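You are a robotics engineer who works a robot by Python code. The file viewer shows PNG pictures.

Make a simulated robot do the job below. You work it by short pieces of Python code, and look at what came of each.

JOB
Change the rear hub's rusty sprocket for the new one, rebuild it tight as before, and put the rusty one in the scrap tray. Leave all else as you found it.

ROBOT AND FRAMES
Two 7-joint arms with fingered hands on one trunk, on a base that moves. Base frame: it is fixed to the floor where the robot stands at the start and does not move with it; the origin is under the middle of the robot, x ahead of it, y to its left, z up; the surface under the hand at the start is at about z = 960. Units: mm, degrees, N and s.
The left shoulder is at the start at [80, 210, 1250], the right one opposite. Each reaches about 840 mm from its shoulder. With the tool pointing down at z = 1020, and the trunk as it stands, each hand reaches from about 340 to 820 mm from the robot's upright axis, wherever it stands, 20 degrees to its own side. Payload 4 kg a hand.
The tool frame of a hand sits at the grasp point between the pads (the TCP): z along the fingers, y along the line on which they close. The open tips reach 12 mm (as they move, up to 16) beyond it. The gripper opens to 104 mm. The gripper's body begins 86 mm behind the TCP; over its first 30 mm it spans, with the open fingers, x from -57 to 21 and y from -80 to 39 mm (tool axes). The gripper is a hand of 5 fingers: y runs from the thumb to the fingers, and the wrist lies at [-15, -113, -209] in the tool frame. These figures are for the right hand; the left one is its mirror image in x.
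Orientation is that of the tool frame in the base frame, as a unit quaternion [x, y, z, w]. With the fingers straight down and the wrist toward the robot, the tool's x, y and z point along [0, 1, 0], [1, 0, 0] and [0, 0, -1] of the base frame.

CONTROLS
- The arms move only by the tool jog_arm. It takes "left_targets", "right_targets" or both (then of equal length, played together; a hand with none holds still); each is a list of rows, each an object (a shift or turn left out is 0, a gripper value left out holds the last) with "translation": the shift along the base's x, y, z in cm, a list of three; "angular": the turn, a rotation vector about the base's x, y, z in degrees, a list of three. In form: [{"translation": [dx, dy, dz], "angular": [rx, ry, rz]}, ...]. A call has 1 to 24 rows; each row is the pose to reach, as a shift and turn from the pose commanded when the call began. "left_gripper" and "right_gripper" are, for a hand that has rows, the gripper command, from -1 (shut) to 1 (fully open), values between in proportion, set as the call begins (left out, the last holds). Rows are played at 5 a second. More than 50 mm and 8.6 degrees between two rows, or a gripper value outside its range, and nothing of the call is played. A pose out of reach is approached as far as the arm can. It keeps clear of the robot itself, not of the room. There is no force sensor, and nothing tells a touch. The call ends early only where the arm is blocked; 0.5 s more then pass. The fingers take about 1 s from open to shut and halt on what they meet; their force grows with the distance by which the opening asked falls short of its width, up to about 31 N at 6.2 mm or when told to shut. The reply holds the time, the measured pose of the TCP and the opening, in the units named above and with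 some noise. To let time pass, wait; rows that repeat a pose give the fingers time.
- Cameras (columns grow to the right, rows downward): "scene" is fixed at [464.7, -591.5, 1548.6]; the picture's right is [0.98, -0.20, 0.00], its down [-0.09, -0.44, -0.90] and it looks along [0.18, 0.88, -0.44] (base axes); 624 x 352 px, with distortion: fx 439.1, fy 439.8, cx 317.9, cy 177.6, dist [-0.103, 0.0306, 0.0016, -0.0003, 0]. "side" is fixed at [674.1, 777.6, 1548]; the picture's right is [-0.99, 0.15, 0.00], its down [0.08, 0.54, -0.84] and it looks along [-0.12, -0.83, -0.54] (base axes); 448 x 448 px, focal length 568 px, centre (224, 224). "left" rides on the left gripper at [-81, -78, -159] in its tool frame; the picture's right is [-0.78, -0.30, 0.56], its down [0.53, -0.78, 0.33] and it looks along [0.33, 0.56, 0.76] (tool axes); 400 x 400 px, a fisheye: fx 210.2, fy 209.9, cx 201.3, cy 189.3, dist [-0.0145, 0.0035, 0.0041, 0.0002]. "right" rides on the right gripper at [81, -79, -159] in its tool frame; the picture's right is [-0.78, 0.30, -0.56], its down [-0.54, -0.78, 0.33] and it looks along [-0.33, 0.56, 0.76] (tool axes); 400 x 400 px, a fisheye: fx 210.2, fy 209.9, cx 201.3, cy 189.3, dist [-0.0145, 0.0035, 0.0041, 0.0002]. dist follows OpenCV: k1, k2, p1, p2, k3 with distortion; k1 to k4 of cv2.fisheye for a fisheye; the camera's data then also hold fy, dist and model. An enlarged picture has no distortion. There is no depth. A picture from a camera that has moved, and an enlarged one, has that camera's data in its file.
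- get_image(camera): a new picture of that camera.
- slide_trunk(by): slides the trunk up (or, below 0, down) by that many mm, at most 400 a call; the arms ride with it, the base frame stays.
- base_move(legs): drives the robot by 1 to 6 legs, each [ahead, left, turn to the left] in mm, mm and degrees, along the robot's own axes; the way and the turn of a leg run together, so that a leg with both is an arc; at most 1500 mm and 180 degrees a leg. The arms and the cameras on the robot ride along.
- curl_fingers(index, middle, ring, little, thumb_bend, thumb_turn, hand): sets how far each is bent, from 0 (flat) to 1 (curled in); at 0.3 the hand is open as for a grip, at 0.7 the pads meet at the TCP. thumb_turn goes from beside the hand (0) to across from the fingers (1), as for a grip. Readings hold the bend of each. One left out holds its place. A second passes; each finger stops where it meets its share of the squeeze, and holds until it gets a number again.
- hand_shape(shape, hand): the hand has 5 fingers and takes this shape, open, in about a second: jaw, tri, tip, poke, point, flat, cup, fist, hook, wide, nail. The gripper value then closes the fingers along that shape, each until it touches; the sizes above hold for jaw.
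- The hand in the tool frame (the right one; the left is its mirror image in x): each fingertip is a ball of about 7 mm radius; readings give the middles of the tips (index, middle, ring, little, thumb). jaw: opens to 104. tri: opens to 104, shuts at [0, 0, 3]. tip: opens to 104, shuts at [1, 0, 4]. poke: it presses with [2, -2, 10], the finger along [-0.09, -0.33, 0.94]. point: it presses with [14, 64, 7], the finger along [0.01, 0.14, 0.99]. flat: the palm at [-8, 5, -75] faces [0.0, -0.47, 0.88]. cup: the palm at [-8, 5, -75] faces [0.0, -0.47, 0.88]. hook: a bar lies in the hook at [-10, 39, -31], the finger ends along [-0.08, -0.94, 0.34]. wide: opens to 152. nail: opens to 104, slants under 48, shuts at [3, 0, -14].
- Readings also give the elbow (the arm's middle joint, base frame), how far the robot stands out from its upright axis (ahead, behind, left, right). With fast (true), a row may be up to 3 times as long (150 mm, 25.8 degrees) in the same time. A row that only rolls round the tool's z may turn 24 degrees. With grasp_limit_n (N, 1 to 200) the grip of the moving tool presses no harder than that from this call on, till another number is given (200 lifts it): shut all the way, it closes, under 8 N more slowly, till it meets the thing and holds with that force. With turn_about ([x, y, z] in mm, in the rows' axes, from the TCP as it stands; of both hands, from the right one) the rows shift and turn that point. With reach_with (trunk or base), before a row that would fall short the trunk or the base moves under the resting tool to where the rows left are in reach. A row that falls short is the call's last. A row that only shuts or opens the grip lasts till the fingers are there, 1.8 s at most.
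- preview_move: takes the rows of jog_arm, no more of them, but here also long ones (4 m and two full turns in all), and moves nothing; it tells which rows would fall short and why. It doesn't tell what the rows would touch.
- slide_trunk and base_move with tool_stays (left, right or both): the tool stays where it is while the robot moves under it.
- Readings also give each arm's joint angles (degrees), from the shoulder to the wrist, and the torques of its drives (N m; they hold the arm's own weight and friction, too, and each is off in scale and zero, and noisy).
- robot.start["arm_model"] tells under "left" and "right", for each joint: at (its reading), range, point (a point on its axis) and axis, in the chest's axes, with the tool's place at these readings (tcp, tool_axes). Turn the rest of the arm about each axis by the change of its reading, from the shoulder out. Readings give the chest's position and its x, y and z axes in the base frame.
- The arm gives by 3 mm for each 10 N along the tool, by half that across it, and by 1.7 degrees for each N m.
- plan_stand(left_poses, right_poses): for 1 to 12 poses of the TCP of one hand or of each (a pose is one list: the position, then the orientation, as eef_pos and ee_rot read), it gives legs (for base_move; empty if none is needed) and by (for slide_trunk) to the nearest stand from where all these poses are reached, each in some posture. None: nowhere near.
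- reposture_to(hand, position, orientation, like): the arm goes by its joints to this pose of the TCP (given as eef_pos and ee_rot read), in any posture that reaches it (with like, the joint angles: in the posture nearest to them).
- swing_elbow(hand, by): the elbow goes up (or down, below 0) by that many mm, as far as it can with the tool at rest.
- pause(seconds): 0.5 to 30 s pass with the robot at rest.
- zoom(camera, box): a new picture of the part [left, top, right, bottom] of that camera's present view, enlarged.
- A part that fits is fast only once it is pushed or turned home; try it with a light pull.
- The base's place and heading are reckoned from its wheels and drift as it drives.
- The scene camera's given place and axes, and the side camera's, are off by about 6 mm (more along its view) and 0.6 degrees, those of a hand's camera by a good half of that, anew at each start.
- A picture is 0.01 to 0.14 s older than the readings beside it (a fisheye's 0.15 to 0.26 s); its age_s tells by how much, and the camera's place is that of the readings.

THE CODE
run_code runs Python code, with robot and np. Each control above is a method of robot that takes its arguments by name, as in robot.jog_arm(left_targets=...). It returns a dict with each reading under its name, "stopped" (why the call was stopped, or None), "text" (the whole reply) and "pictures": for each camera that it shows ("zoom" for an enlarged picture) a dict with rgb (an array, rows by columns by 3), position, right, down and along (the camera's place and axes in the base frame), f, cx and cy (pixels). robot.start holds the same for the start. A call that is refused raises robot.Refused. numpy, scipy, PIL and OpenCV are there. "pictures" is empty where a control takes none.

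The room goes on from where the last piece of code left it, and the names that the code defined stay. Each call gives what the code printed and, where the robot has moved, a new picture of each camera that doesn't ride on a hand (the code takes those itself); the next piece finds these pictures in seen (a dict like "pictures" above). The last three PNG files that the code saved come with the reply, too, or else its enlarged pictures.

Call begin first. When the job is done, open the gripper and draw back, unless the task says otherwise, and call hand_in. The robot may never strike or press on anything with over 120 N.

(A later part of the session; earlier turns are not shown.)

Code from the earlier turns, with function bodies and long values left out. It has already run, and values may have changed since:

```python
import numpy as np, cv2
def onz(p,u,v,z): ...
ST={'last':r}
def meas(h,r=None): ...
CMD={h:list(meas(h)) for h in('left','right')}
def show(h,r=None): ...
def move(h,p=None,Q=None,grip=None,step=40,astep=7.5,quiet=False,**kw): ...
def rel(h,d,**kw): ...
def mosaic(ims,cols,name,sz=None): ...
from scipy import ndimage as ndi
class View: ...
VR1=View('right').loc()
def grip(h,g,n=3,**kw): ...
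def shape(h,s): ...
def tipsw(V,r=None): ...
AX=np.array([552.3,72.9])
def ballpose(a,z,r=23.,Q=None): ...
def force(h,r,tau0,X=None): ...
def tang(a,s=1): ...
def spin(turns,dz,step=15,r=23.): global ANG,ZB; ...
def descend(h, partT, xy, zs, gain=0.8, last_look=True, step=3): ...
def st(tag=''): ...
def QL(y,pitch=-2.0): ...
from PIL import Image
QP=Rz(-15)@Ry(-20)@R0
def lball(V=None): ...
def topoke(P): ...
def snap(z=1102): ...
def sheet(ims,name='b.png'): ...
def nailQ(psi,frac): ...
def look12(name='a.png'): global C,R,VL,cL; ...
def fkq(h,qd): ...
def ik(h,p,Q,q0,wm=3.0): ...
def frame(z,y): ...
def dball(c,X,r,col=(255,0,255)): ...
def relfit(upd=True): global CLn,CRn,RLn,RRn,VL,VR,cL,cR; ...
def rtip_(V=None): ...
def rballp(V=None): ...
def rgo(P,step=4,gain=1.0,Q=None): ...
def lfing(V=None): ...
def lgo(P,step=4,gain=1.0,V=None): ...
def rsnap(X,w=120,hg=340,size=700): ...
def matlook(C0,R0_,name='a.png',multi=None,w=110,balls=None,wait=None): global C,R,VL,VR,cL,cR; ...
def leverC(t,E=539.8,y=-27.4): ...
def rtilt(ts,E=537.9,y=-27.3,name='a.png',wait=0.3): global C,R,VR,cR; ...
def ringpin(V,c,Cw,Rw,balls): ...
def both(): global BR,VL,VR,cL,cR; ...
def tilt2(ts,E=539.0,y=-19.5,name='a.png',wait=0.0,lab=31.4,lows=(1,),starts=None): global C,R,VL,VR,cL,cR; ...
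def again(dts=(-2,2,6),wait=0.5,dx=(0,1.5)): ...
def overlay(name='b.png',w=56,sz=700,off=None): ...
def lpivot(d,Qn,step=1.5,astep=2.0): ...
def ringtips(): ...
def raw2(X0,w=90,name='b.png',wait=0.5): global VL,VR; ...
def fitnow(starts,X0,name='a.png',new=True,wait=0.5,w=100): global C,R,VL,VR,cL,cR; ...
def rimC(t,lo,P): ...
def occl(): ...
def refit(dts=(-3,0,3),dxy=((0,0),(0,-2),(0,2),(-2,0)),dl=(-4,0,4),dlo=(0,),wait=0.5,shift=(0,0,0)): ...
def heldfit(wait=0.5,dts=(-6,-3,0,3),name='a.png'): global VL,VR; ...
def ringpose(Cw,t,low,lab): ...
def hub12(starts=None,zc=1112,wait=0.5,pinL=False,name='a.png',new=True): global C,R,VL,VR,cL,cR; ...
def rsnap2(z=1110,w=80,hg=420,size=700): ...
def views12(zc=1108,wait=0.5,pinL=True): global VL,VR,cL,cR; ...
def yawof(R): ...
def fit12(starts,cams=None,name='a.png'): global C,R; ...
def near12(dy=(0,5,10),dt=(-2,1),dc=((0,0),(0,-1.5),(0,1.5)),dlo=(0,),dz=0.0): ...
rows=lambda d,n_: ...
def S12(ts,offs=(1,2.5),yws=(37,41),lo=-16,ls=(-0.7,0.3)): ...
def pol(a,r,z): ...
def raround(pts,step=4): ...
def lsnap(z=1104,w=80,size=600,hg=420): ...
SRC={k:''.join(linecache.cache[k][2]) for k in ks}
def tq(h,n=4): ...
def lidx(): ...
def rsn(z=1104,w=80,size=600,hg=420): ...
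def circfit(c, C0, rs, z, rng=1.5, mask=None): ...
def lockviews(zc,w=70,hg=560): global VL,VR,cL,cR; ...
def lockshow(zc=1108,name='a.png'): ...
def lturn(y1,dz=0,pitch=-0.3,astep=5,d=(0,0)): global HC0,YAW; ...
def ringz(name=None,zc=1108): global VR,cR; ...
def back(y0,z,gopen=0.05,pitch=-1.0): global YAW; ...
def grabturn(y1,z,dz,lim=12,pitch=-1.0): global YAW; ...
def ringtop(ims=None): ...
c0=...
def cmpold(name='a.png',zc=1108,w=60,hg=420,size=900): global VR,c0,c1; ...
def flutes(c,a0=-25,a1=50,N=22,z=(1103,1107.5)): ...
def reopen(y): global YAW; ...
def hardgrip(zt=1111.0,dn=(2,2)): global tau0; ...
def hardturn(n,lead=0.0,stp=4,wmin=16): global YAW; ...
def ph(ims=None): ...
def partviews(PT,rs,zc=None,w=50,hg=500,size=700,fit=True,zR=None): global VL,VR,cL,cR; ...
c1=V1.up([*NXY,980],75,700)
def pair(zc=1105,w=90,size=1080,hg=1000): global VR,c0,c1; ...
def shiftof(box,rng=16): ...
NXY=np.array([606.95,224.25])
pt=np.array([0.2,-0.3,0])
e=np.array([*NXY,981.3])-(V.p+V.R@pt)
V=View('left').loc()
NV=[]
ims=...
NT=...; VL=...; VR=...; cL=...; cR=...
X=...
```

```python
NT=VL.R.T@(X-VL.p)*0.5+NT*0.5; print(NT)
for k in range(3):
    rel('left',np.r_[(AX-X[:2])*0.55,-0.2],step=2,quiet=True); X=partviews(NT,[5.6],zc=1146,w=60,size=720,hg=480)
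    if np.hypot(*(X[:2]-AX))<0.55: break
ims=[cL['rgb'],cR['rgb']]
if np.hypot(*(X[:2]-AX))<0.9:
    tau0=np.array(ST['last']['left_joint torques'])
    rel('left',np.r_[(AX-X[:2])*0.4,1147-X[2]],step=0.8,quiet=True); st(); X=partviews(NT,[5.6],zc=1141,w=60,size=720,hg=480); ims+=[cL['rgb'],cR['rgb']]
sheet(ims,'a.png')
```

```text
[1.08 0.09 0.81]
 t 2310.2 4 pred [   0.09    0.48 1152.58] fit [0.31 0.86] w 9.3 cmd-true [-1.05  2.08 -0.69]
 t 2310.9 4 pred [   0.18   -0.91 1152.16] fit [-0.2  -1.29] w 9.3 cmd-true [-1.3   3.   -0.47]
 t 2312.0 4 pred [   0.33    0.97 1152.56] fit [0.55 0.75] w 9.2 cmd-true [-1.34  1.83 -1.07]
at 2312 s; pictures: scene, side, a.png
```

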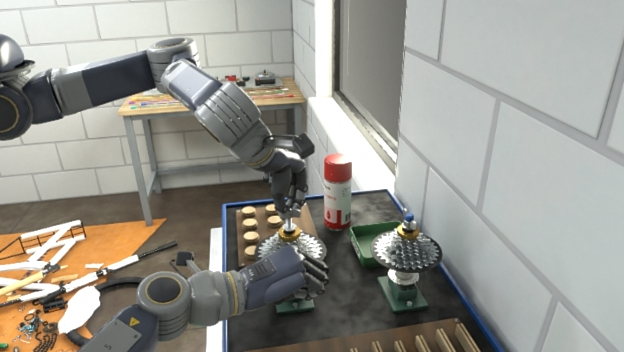

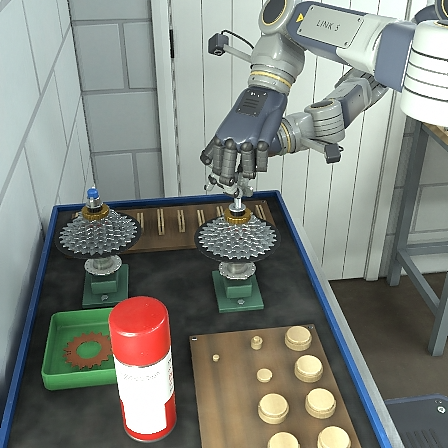

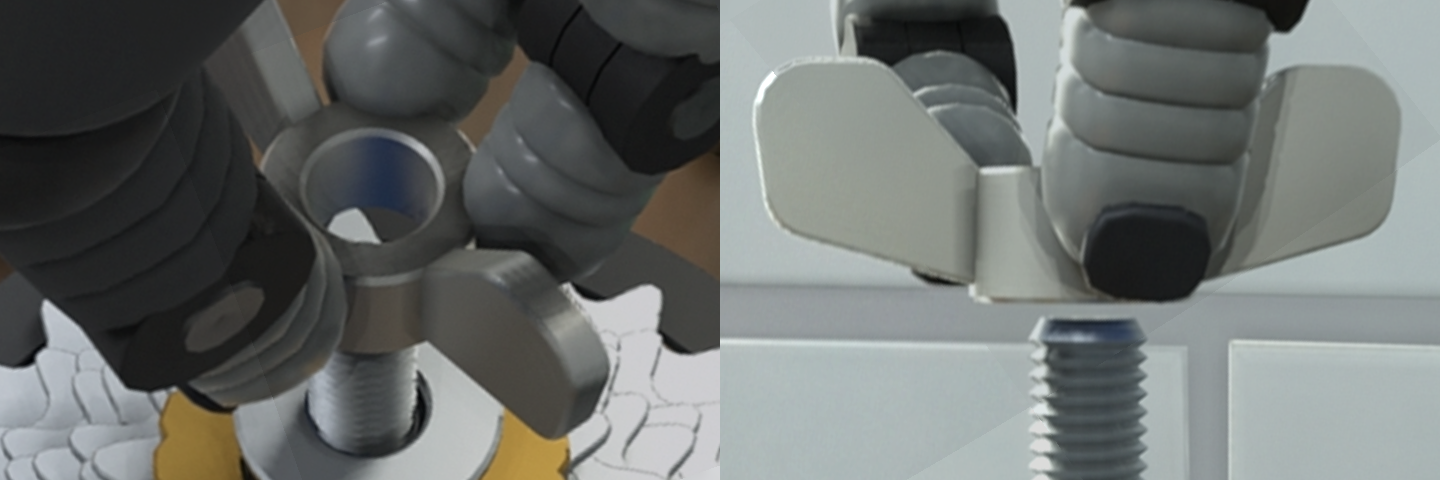

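```python
tau0=np.array(ST['last']['left_joint torques'])
rel('left',[-0.3,-0.3,-4.5],step=0.75,quiet=True); st(); X=partviews(NT,[5.6],zc=1141,w=60,size=720,hg=480); ims=[cL['rgb'],cR['rgb']]
if X[2]<1149.6:
    rel('left',[0,0,1139.5-X[2]],step=1.0,quiet=True); st(); X=partviews(NT,[5.6],zc=1135,w=60,size=720,hg=480,fit=False); ims+=[cL['rgb'],cR['rgb']]
sheet(ims,'a.png')
```

```text
pos [ 553.4   73.3 1149.5] err [ 1.65 -1.32  1.7 ] rot [0.23 0.04 0.02] w 9.2 [[-8.4, 9.2, 4.0], [9.6, 11.5, 2.7], [1.3, -14.2, 3.1]] F [-0.09 -0.14  0.54] t7 -0.04
 t 2314.2 4 pred [  -0.26    0.48 1148.2 ] fit [0.64 0.4 ] w 9.2 cmd-true [-1.05  2.02 -1.2 ]
 pos [ 552.    72.1 1140.1] err [ 0.25 -2.52  1.  ] rot [0.23 0.04 0.02] w 9.2 [[-8.4, 9.9, 4.1], [9.6, 11.5, 2.7], [0.1, -13.5, 2.9]] F [ 0.42  0.08 -0.26] t7 0.0
 t 2316.9 4 pred [  -0.83    0.41 1138.73] fit [-0.83  0.41] w 9.2 cmd-true [-0.49  2.09 -0.44]
at 2317 s; pictures: scene, side, a.png
```

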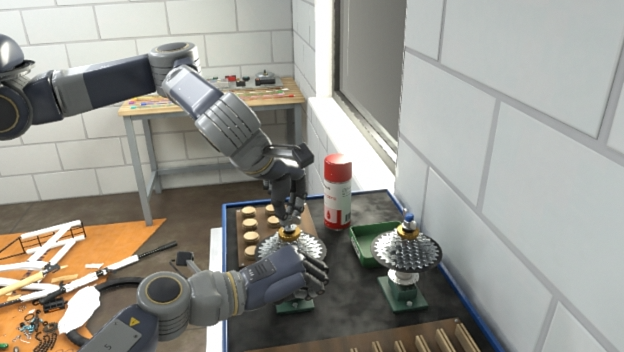

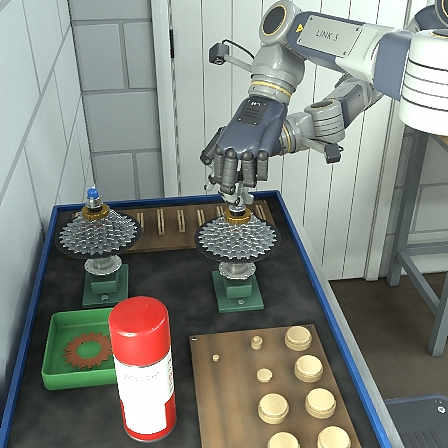

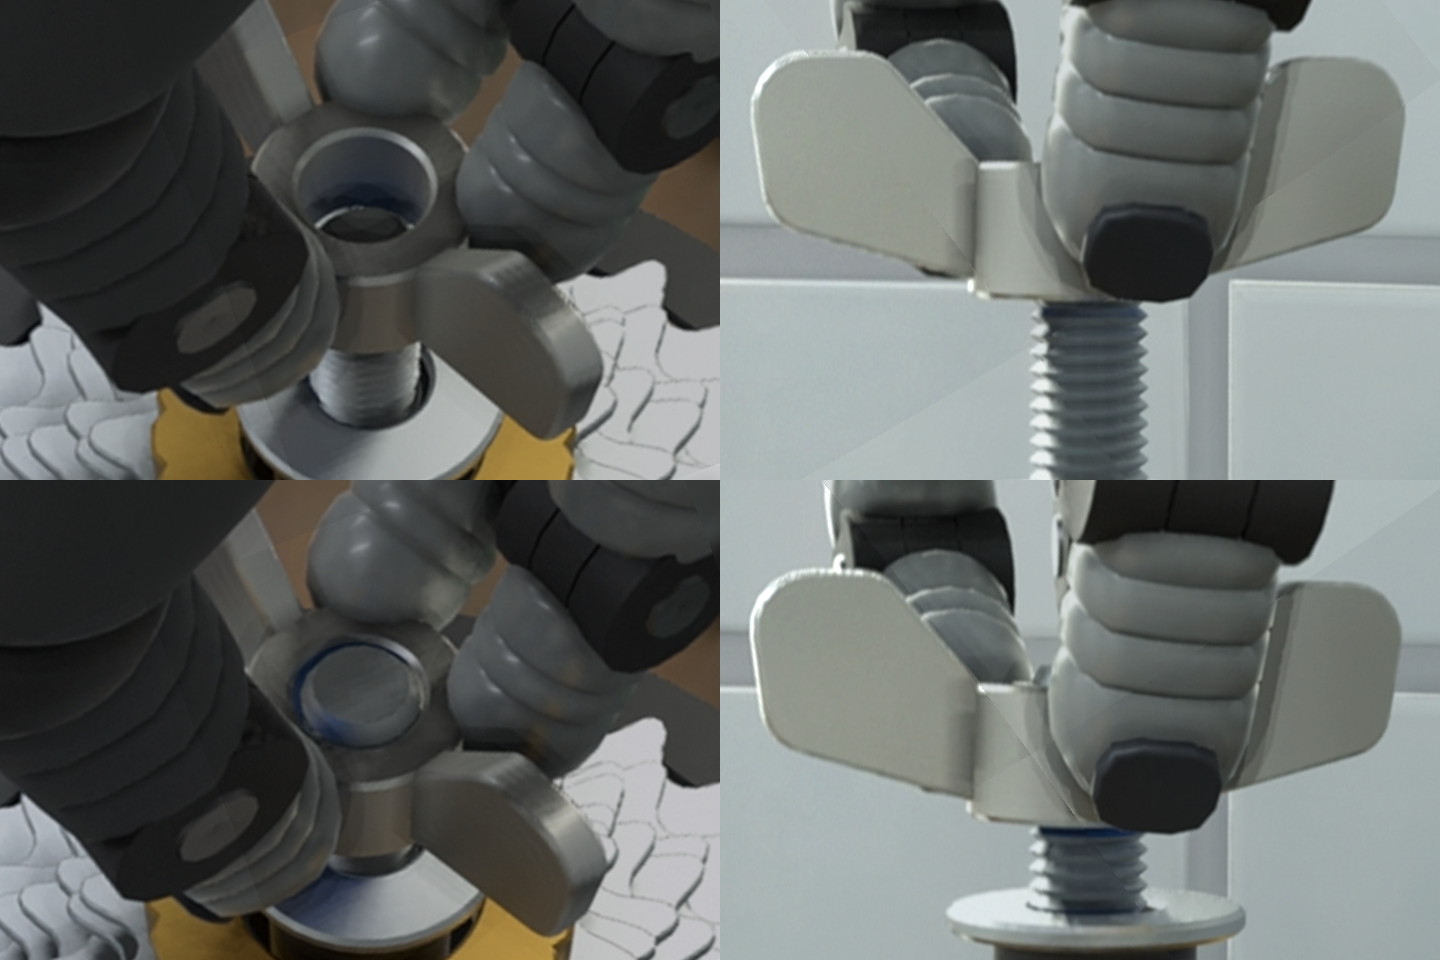

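```python
for k in range(4):
    rel('left',[0.1,0,-1.3],step=0.65,quiet=True); X=partviews(NT,[5.6],zc=1131,w=60,size=720,hg=480,fit=False); st(k)
    if CMD['left'][0][2]-VL.p[2]<-2.0: break
sheet([cL['rgb'],cR['rgb']],'a.png')
```

```text
t 2318.1 4 pred [  -0.31    0.21 1138.05] fit [-0.31  0.21] w 9.2 cmd-true [-0.91  2.29 -1.05]
0 pos [ 553.5   72.1 1139.3] err [ 1.65 -2.52  1.5 ] rot [0.23 0.04 0.02] w 9.2 [[-8.4, 9.9, 4.1], [9.6, 11.5, 2.7], [0.1, -13.5, 2.9]] F [ 0.58  0.09 -0.52] t7 -0.05
 t 2319.4 4 pred [  -0.44    0.14 1137.39] fit [-0.44  0.14] w 9.7 cmd-true [-0.68  2.36 -1.7 ]
1 pos [ 552.5   73.  1137.9] err [ 0.55 -1.62  1.4 ] rot [ 0.23  0.04 -0.13] w 9.7 [[-8.2, 10.0, 3.6], [7.4, 11.1, 3.8], [1.4, -13.7, 2.8]] F [ 1.85 -1.6   0.47] t7 -0.19
 t 2320.7 4 pred [   0.15   -0.22 1135.7 ] fit [ 0.15 -0.22] w 9.6 cmd-true [-1.17  2.72 -1.31]
2 pos [ 554.1   70.9 1136.3] err [ 2.05 -3.72  1.1 ] rot [0.42 0.21 0.13] w 9.6 [[-9.5, 9.7, 4.5], [7.4, 11.1, 3.8], [1.4, -13.7, 2.8]] F [-1.13 -1.55  1.81] t7 -0.04
 t 2321.9 4 pred [   0.01    0.02 1135.46] fit [0.01 0.02] w 9.6 cmd-true [-0.92  2.47 -2.37]
3 pos [ 554.2   70.9 1136.1] err [ 2.05 -3.72  2.2 ] rot [0.23 0.04 0.02] w 9.6 [[-9.5, 9.7, 4.5], [7.4, 11.1, 3.8], [1.4, -13.7, 2.8]] F [-1.49 -1.4   3.13] t7 -0.04
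at 2322 s; pictures: scene, side, a.png
```

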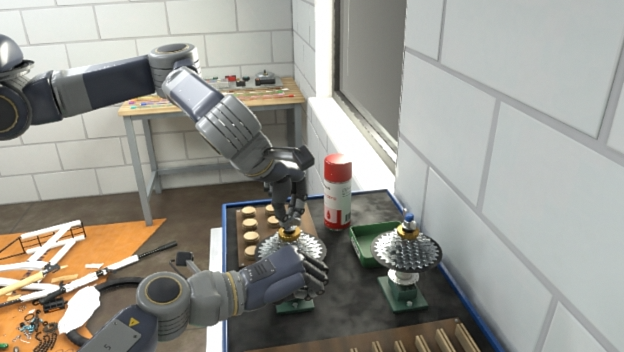

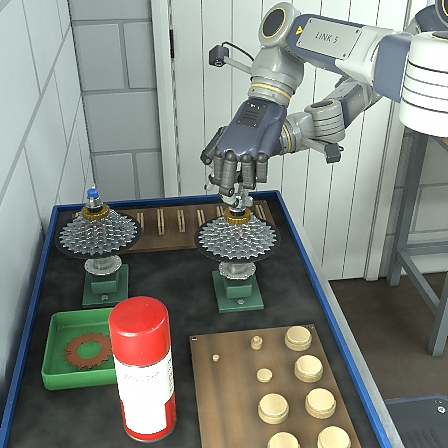

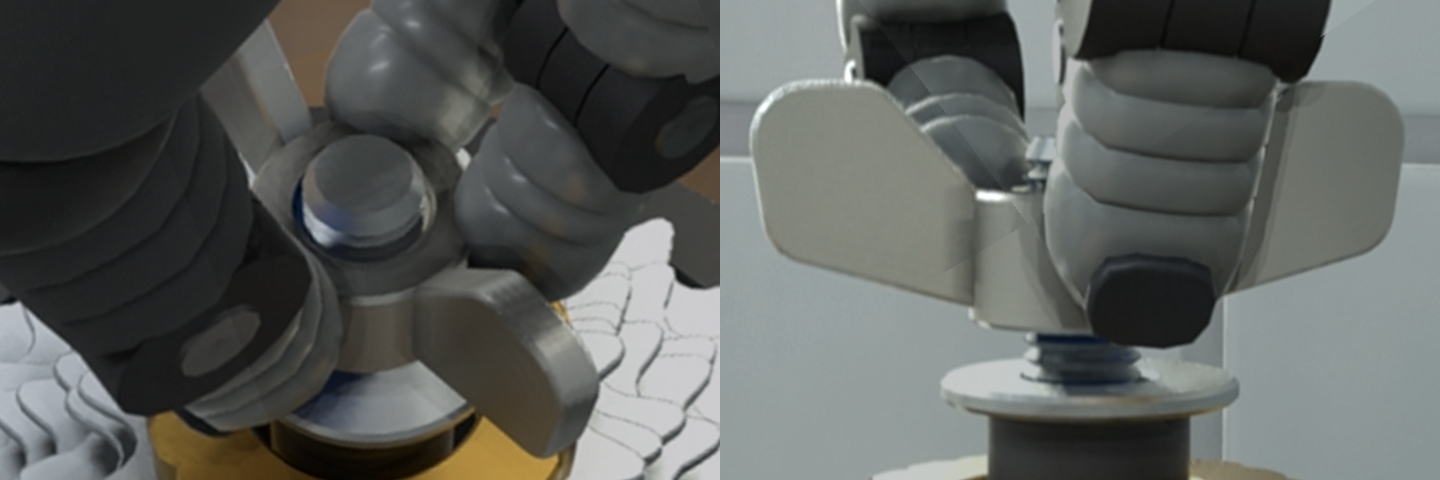

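```python
RTOP=NT.copy(); HC0=CMD['left'][0]+CMD['left'][1]@RTOP; print(HC0); YAW=50; ims=[]
for y,d in ((10,(0,-0.5)),(-35,(0,-0.4)),(-80,(0,0))):
    lturn(y,-0.1,pitch=-1,d=d); X=partviews(NT,[5.6],zc=1131,w=60,size=600,hg=400,fit=False); st(y); ims+=[cL['rgb'],cR['rgb']]
sheet(ims,'a.png')
```

```text
[ 551.39   75.39 1133.09]
 t 2324.4 5 pred [  -0.11    0.81 1135.2 ] fit [-0.11  0.81] w 9.2 cmd-true [-0.81  1.18 -2.2 ]
10 pos [ 552.3   72.1 1135.6] err [ 0.82 -1.71  1.8 ] rot [ 0.17 -0.21  0.23] w 9.2 [[-9.5, 9.7, 4.5], [9.7, 12.1, 3.0], [-1.0, -13.7, 3.2]] F [-2.71  1.07  5.43] t7 -0.08
 t 2327.2 6 pred [  -0.54    0.63 1135.01] fit [-0.54  0.63] w 9.0 cmd-true [-0.37  0.96 -2.12]
-35 pos [ 550.7   72.2 1135.7] err [ 0.02 -1.47  2.  ] rot [-0.13 -0.06 -0.08] w 9.0 [[-9.1, 8.5, 4.2], [8.8, 12.4, 3.3], [-0.3, -13.4, 2.9]] F [-2.26  3.93  4.  ] t7 -0.12
 t 2329.9 4 pred [  -0.58    0.88 1134.83] fit [-0.58  0.88] w 9.0 cmd-true [-0.33  0.71 -2.04]
-80 pos [ 550.    74.  1135.9] err [-0.3 -0.4  2.3] rot [-0.03 -0.03  0.1 ] w 9.0 [[-9.1, 8.5, 4.2], [9.6, 11.7, 3.9], [0.9, -12.3, 3.3]] F [-2.32  5.08 -1.25] t7 -0.18
at 2330 s; pictures: scene, side, a.png
```

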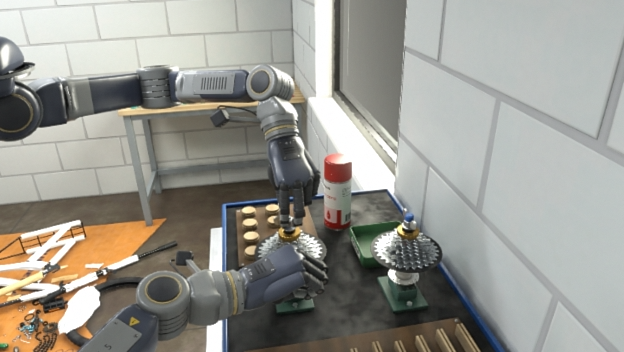

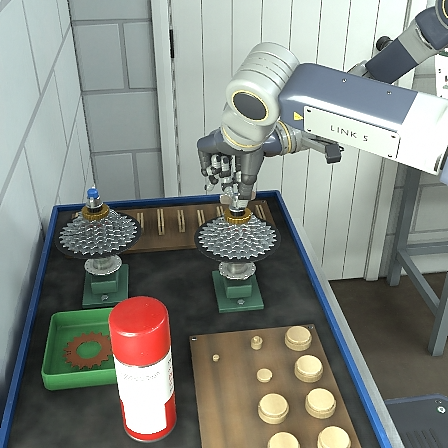

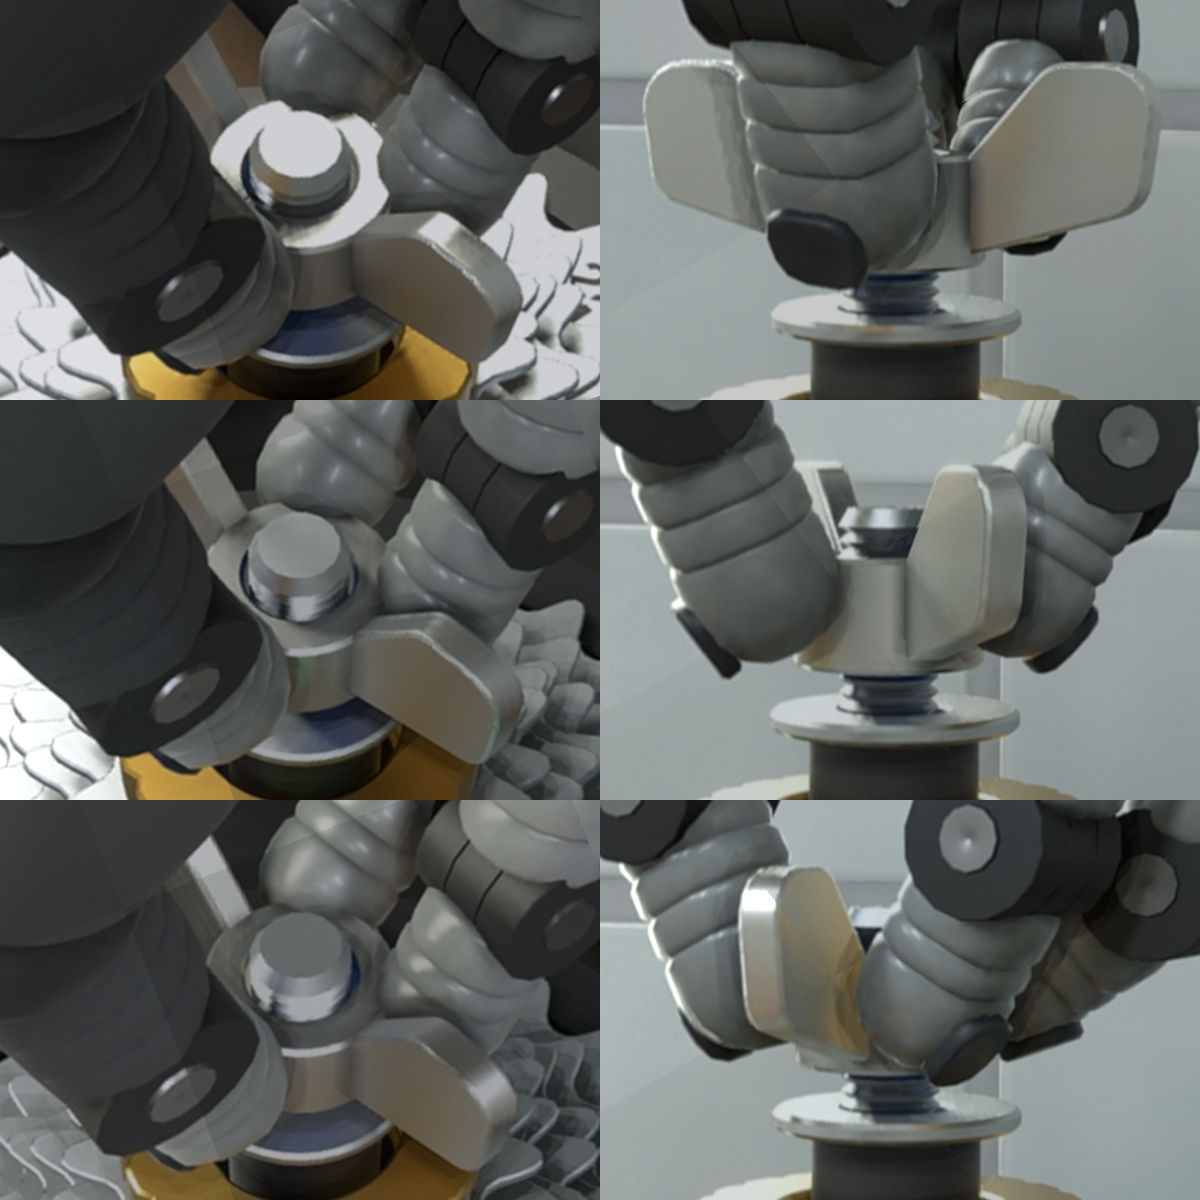

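```python
rel('left',[0,0,4.0],step=1,quiet=True); X=partviews(NT,[5.6],zc=1131,w=60,size=600,hg=400,fit=False); st('pull'); ims=[cR['rgb']]
rel('left',[0,0,-2.8],step=1,quiet=True); grip('left',-0.55,3); grip('left',-0.3,3); rel('left',[0,0,35],step=5,quiet=True)
move('left',[554,75,1185],QL(-20,-1),quiet=True); shape('left','poke'); move('left',[552,75,1180],QP,quiet=True); show('left'); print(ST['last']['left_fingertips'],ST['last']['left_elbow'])
def nutview(ims=None,zc=1131,w=66,size=660,hg=440):
    global VR,cR
    VR=View('right').loc(False); cR=VR.up([*AX,zc],w,size,hgt=hg)
    if ims is not None: ims.append(cR['rgb'])
ims=[]; nutview(ims); VL=View('left').loc(); Tt=VL.top(np.array([*AX,1143.5]),33,10); ims.append(cv2.resize(Tt,(660,660))[110:550]); sheet(ims,'a.png')
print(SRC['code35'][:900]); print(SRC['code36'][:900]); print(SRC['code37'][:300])
```

```text
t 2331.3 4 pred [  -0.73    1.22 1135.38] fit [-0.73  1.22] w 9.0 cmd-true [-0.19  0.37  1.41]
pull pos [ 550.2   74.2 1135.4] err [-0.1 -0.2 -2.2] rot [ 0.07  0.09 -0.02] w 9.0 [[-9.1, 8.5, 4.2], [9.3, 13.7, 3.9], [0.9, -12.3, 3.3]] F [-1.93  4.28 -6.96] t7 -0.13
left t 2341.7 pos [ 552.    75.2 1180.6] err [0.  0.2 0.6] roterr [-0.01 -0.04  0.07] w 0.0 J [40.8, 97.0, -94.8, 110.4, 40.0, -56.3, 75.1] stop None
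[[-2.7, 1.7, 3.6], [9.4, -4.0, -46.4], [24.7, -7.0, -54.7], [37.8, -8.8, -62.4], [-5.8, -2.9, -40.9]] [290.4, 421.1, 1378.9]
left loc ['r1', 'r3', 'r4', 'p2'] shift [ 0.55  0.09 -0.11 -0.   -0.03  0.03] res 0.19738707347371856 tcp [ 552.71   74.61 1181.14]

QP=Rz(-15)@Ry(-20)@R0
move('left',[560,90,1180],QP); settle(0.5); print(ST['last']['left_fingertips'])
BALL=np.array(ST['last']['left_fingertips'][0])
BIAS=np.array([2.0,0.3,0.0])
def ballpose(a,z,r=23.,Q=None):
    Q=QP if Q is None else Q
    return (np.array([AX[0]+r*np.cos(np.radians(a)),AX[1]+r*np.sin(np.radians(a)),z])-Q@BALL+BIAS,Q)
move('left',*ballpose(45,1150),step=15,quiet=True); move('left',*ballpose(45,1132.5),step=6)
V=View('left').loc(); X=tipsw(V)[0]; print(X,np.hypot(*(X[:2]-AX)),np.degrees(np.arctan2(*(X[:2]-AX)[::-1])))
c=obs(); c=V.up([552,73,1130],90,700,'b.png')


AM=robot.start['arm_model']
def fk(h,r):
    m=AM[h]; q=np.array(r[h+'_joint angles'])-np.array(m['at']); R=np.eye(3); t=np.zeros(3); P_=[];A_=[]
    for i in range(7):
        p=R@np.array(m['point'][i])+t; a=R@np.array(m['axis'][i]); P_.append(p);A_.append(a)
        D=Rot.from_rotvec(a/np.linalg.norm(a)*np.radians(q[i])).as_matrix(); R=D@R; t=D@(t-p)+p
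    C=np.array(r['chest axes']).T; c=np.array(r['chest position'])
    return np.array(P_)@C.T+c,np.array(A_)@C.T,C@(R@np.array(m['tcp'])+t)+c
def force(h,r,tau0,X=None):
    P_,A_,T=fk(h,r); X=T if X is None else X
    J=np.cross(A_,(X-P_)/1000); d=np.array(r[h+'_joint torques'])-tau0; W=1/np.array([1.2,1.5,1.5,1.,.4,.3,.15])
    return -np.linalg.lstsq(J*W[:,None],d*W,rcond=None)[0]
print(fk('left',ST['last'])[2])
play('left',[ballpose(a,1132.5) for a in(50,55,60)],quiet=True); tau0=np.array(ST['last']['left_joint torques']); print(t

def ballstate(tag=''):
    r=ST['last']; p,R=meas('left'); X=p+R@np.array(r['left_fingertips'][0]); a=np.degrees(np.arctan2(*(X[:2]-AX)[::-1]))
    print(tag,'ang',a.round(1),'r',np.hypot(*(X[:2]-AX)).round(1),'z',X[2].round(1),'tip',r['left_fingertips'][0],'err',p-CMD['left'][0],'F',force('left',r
at 2343 s; pictures: scene, side, a.png
```

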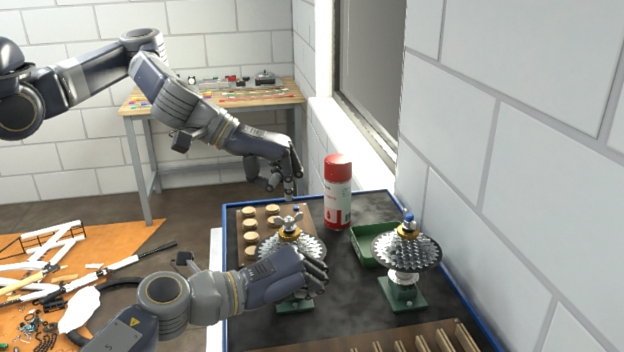

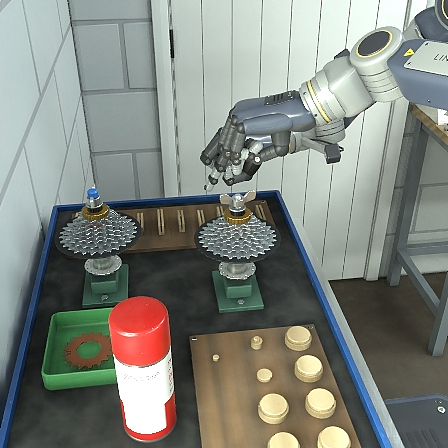

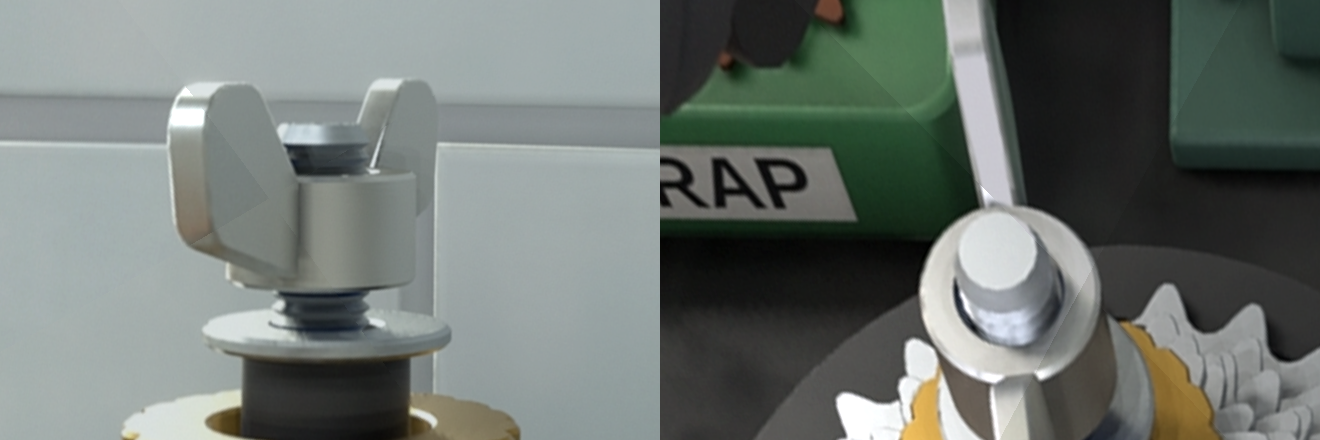

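```python
BALL=np.array([-2.3,1.0,3.3]); BIAS=np.array([-0.8,1.3,-0.8])
move('left',*ballpose(70,1152,21),step=10,quiet=True); move('left',*ballpose(70,1137.3,21),step=4,quiet=True)
V=View('left').loc(); X=tipsw(V)[0]; print(X-pol(70,21,1137.3),V.r['left_fingertips'][0])
tau0=tq('left',2); ANG=70; ZB=1137.3; ims=[]; nutview(ims)
spin(-0.25,-0.05,step=10,r=21); nutview(ims)
for k in range(4):
    spin(-0.5,-0.5,step=12,r=21)
    if k%2: nutview(ims)
sheet(ims,'a.png')
```

```text
left loc ['r3', 'r4', 'p2'] shift [ 0.85 -0.12 -0.04 -0.02 -0.06  0.08] res 0.23688057782451288 tcp [ 558.1    95.64 1140.11]
[ 0.65 -0.33  0.01] [-2.7, 1.7, 3.6]
ANG -20 ang -16.0 r 20.4 z 1138.4 tip [-2.2, 0.8, 2.3] err [1.17 0.03 1.09] F [ 3.07  0.49 -3.07]
ANG -200 ang 166.1 r 26.4 z 1135.9 tip [-3.8, -3.8, 2.3] err [-0.06 -1.94  0.69] F [-3.65 -0.88  1.38]
ANG -380 ang -15.0 r 22.2 z 1136.5 tip [-1.8, 1.0, 3.4] err [ 2.37 -0.37  1.19] F [ 2.51  0.78 -1.91]
ANG -560 ang 165.0 r 25.9 z 1135.9 tip [-2.4, -3.6, 1.9] err [ 0.24 -2.94  1.19] F [-1.66 -1.3   1.5 ]
ANG -740 ang -18.7 r 24.8 z 1136.0 tip [-1.4, 4.3, 4.1] err [ 1.07 -2.07  1.19] F [ 1.93  0.82 -1.18]
at 2365 s; pictures: scene, side, a.png
```

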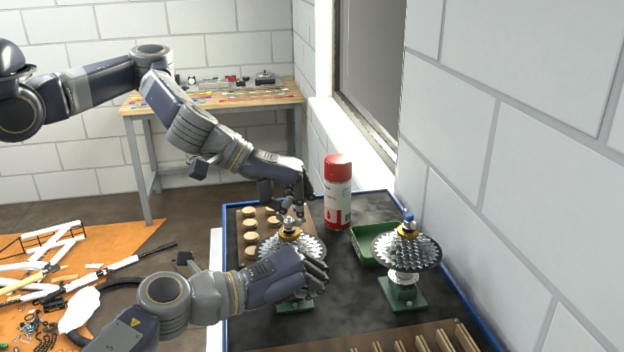

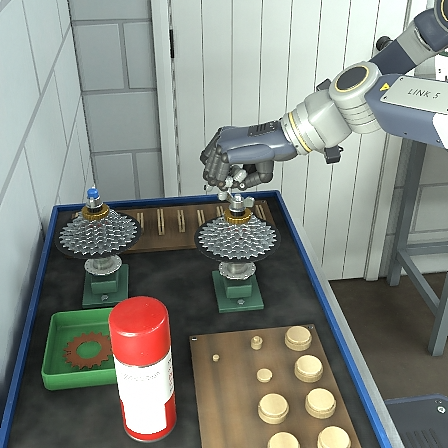

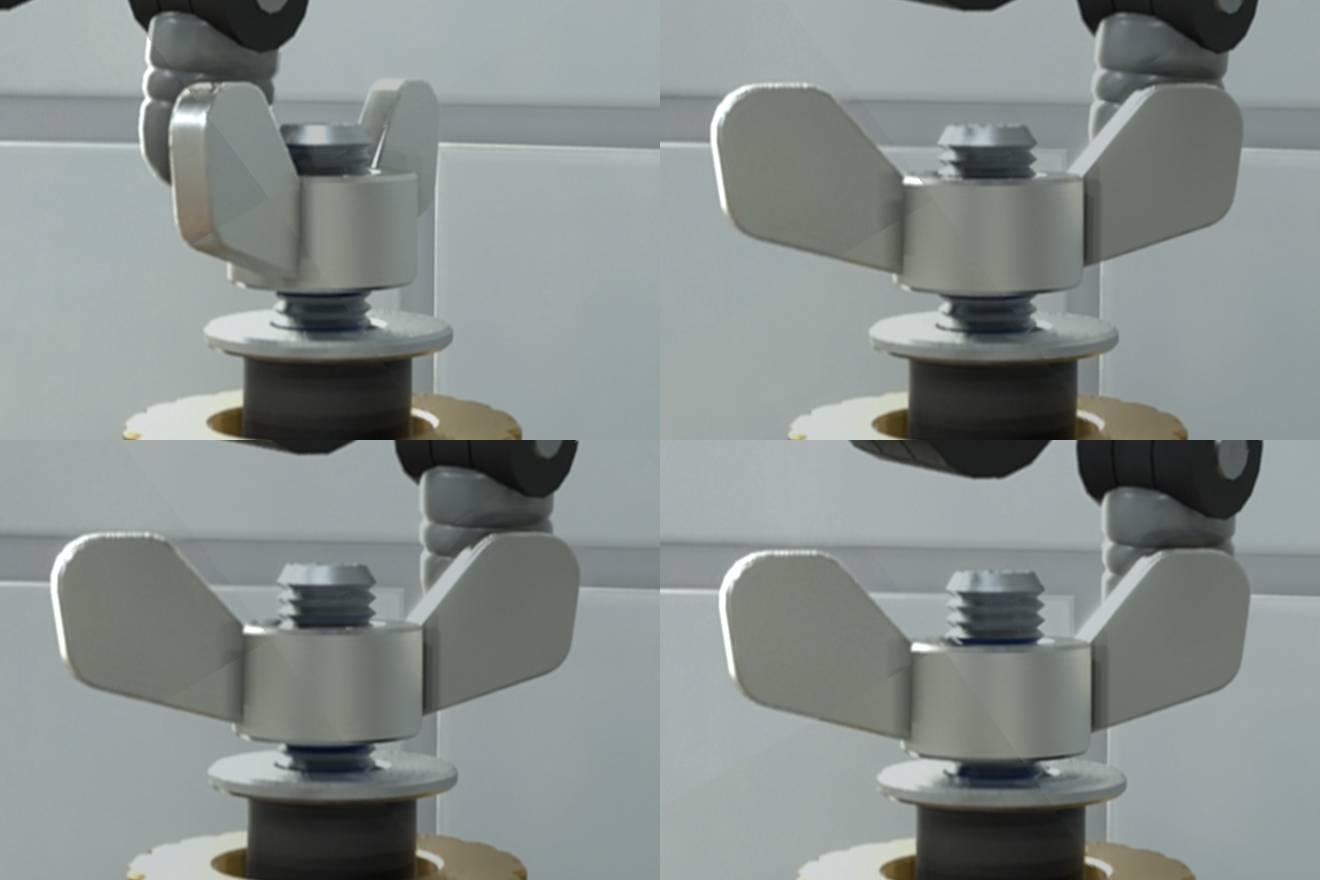

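```python
ims=[]
for k in range(4): spin(-0.5,-0.55,step=12,r=20)
nutview(ims)
def lag():
    r=ST['last']; p,Rm=meas('left'); X=p+Rm@np.array(r['left_fingertips'][0]); a=np.degrees(np.arctan2(*(X[:2]-AX)[::-1])); return (a-ANG+180)%360-180
for k in range(3):
    spin(-0.25,-0.2,step=10,r=20); nutview(ims); print('lag',lag())
    if lag()>14: break
sheet(ims,'a.png')
```

```text
ANG -920 ang 167.7 r 24.2 z 1135.1 tip [-3.1, -3.4, 1.9] err [ 0.6  -3.4   1.34] F [-3.06 -1.03  1.36]
ANG -1100 ang -20.7 r 21.7 z 1136.1 tip [-2.3, 1.7, 2.6] err [ 1.91 -2.02  1.89] F [ 2.92  0.45 -0.61]
ANG -1280 ang 171.2 r 20.4 z 1134.8 tip [-2.3, 1.7, 2.6] err [-1.   -4.9   1.14] F [-1.41 -2.62  1.34]
ANG -1460 ang -17.0 r 26.8 z 1134.1 tip [-2.0, 6.8, 5.4] err [ 1.61 -1.02  1.79] F [ 0.6   0.66 -0.44]
ANG -1550 ang -104.9 r 20.4 z 1134.0 tip [-2.1, 1.7, 4.4] err [ 1.34 -2.16  2.79] F [ 1.61 -0.74  1.44]
lag 4.61408534690554
ANG -1640 ang -171.7 r 17.3 z 1134.2 tip [-2.0, 3.5, 4.0] err [ -0.1  -10.2    2.09] F [-4.61 -8.55  6.64]
lag 28.057826493762605
at 2385 s; pictures: scene, side, a.png
```

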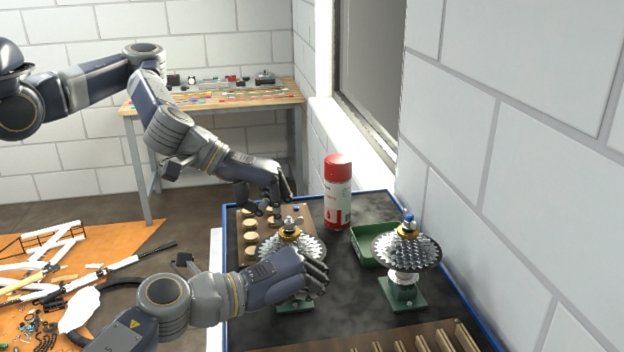

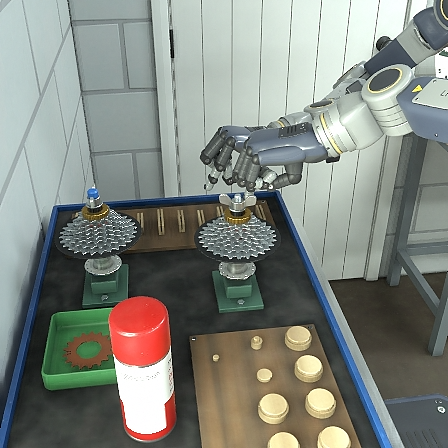

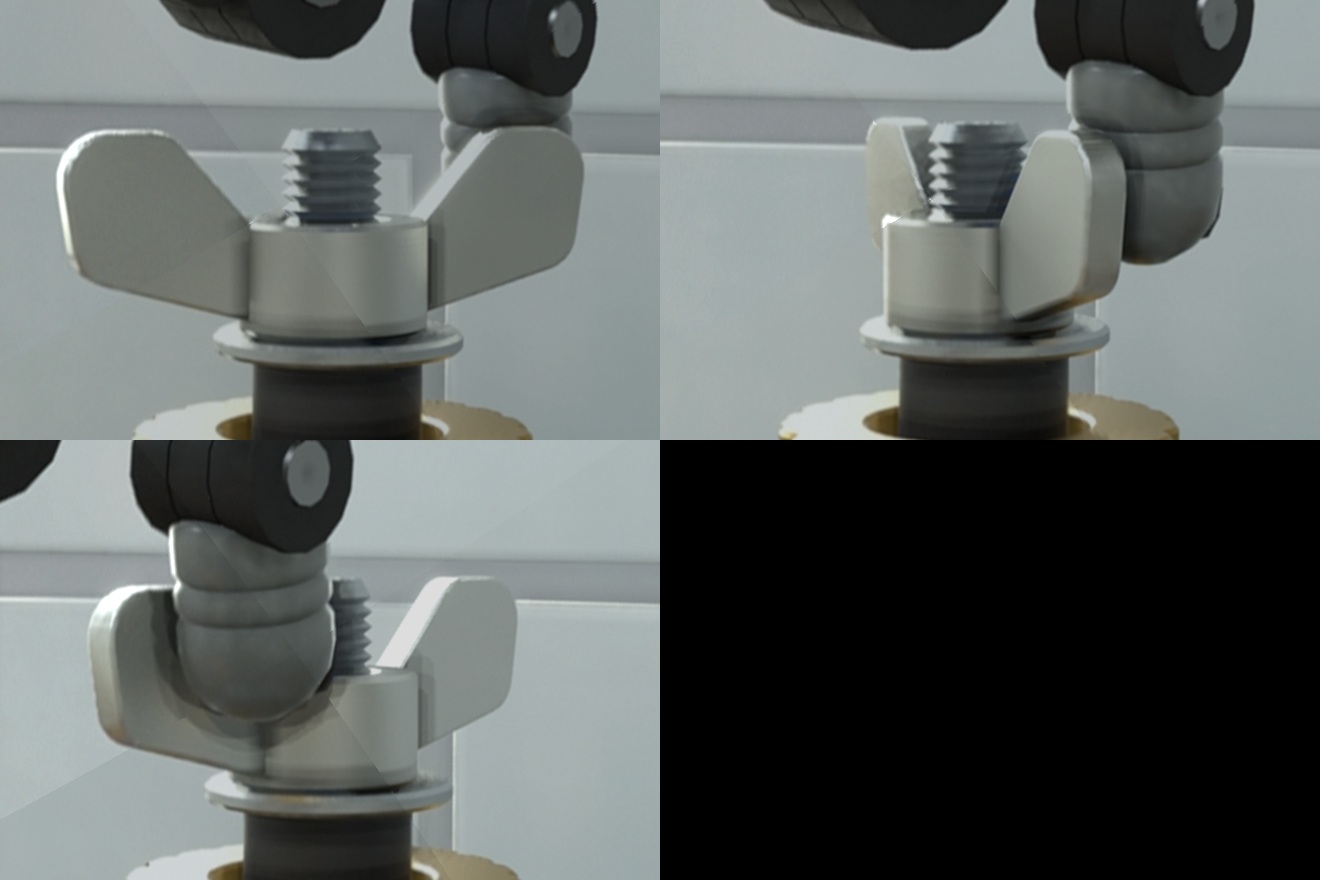

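```python
def ballnow():
    r=ST['last']; p,Rm=meas('left'); X=p+Rm@np.array(r['left_fingertips'][0]); return np.degrees(np.arctan2(*(X[:2]-AX)[::-1]))%360,X
def cwstep(da=7,r=22.,z=1132.3,dmax=22,ims=None):
    a,X=ballnow(); cb=CMD['left'][0]+QP@np.array(ST['last']['left_fingertips'][0])-BIAS; dfl=min(dmax,max(0,(cb-X)@-tang(a)))
    p,_=ballpose(a-da,z,r); p=p-tang(a-da*0.7)*dfl*0.97+QP@(BALL-np.array(ST['last']['left_fingertips'][0]))*0.7
    move('left',p,QP,step=2.5,quiet=True); a2,X2=ballnow(); F=force('left',ST['last'],tau0); rr=np.hypot(*(X2[:2]-AX))
    print('dfl %.1f ang %.1f r %.1f z %.1f'%(dfl,a2,rr,X2[2]),'tip',ST['last']['left_fingertips'][0],'F',F,'Ft %.1f'%(F@tang(a2)),'M %.2f'%(F@tang(a2)*rr/1000))
    return a2,rr,dfl
ims=[]
for k in range(6):
    a,rr,d=cwstep()
    if k%2: nutview(ims)
    if rr>26.5 or d>17: break
sheet(ims,'a.png')
```

```text
dfl 8.7 ang 172.7 r 25.6 z 1135.1 tip [-2.3, 1.3, 2.4] F [-2.93 -5.63  4.13] Ft 6.0 M 0.15
dfl 5.1 ang 171.5 r 26.0 z 1132.9 tip [-2.2, -1.0, 3.3] F [-8.93 -4.2   7.78] Ft 5.5 M 0.14
dfl 7.6 ang 164.7 r 25.7 z 1134.2 tip [-1.9, -0.2, 2.5] F [-12.84  -3.65   7.87] Ft 6.9 M 0.18
dfl 7.7 ang 161.5 r 23.8 z 1133.3 tip [-1.8, 1.1, 4.3] F [-15.96  -2.91   6.93] Ft 7.8 M 0.19
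dfl 9.0 ang 156.6 r 23.6 z 1133.2 tip [-1.8, 1.1, 4.3] F [-14.8   -4.74   4.76] Ft 10.2 M 0.24
dfl 9.9 ang 149.7 r 23.7 z 1132.1 tip [-1.8, 1.1, 4.3] F [-14.66  -5.68   6.6 ] Ft 12.3 M 0.29
at 2392 s; pictures: scene, side, a.png
```

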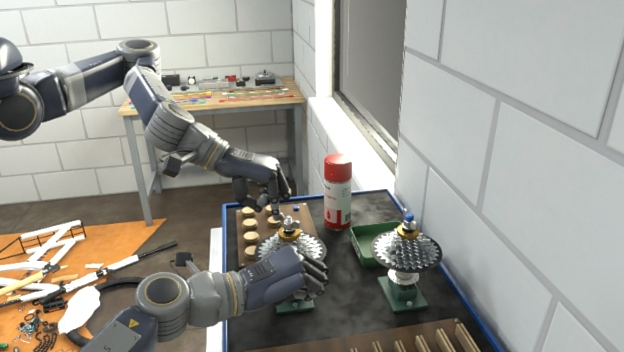

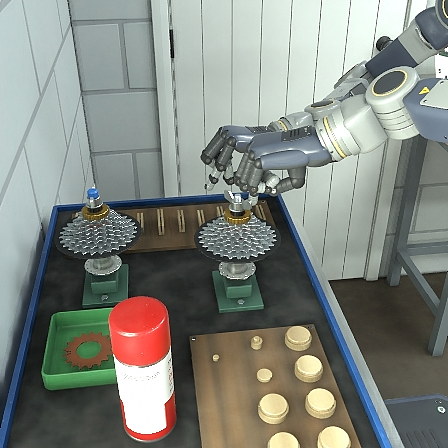

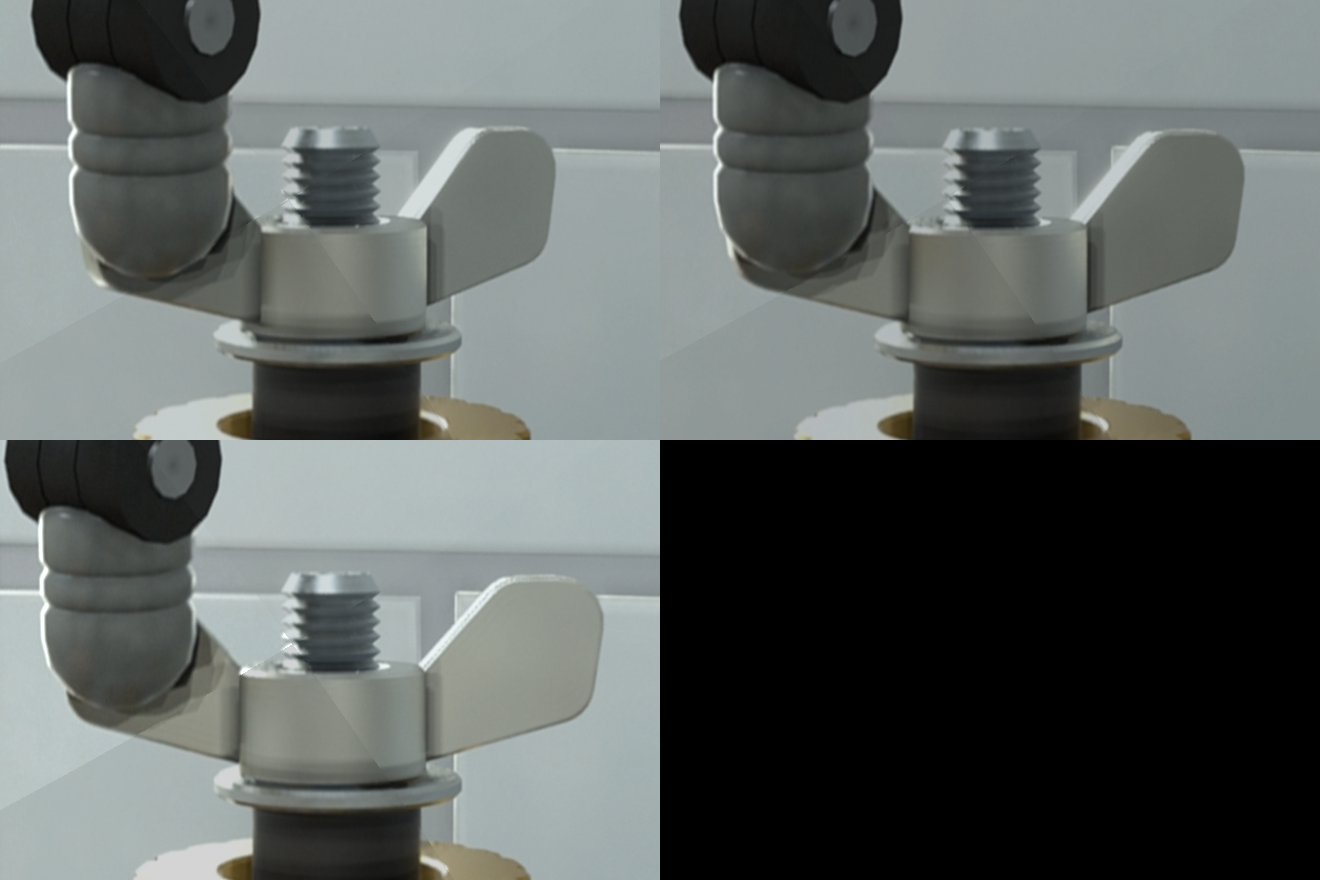

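```python
pair(zc=1120,w=60,size=960,hg=640)
Image.fromarray(np.vstack([c0['rgb'],c1['rgb']])).save('a.png')
def vprof(c,x0,x1): return ndi.gaussian_filter1d(np.log(c['rgb'][:,x0:x1].astype(float).mean(2)+15).mean(1),1.2)
def edges(c,x0,x1,th=0.012):
    from scipy.signal import find_peaks
    d=np.gradient(vprof(c,x0,x1)); pk,_=find_peaks(np.abs(d),height=th); 
    return [(round(k+0.5*(abs(d[k-1])-abs(d[k+1]))/(abs(d[k-1])-2*abs(d[k])+abs(d[k+1])),1),round(float(d[k]),3)) for k in pk]
print([(float(a),b) for a,b in edges(c0,455,505)]); print([(float(a),b) for a,b in edges(c1,455,505)]); print(VR.cam()['position'],VR1.cam()['position'])
```

```text
[(2.2, -0.02), (138.5, -0.094), (155.4, -0.021), (162.3, 0.157), (174.1, 0.016), (308.6, -0.014), (324.3, -0.02), (343.1, -0.087), (352.0, 0.11), (364.0, -0.023), (382.7, -0.096), (389.5, -0.097), (398.0, 0.017), (413.9, 0.026), (430.2, 0.018), (470.9, -0.017), (489.1, -0.021), (540.5, 0.105), (552.0, -0.024)]
[(3.5, 0.016), (38.8, -0.133), (60.4, 0.013), (72.4, -0.024), (79.7, 0.013), (84.6, 0.016), (97.1, -0.025), (105.0, 0.017), (110.6, 0.015), (121.8, -0.023), (128.1, 0.013), (139.0, -0.014), (148.6, -0.057), (154.1, 0.021), (158.6, -0.016), (164.4, 0.132), (177.6, 0.014), (312.9, -0.014), (328.0, -0.018), (346.4, -0.104), (355.4, 0.122), (367.2, -0.025), (385.9, -0.099), (392.3, -0.086), (400.4, 0.013), (417.7, 0.027), (434.1, 0.013), (474.0, -0.018), (492.8, -0.023), (545.2, 0.11), (556.9, -0.02)]
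[ 397.66  -24.91 1145.93] [ 397.75  -23.52 1145.29]
at 2392 s; pictures: scene, side, a.png
```

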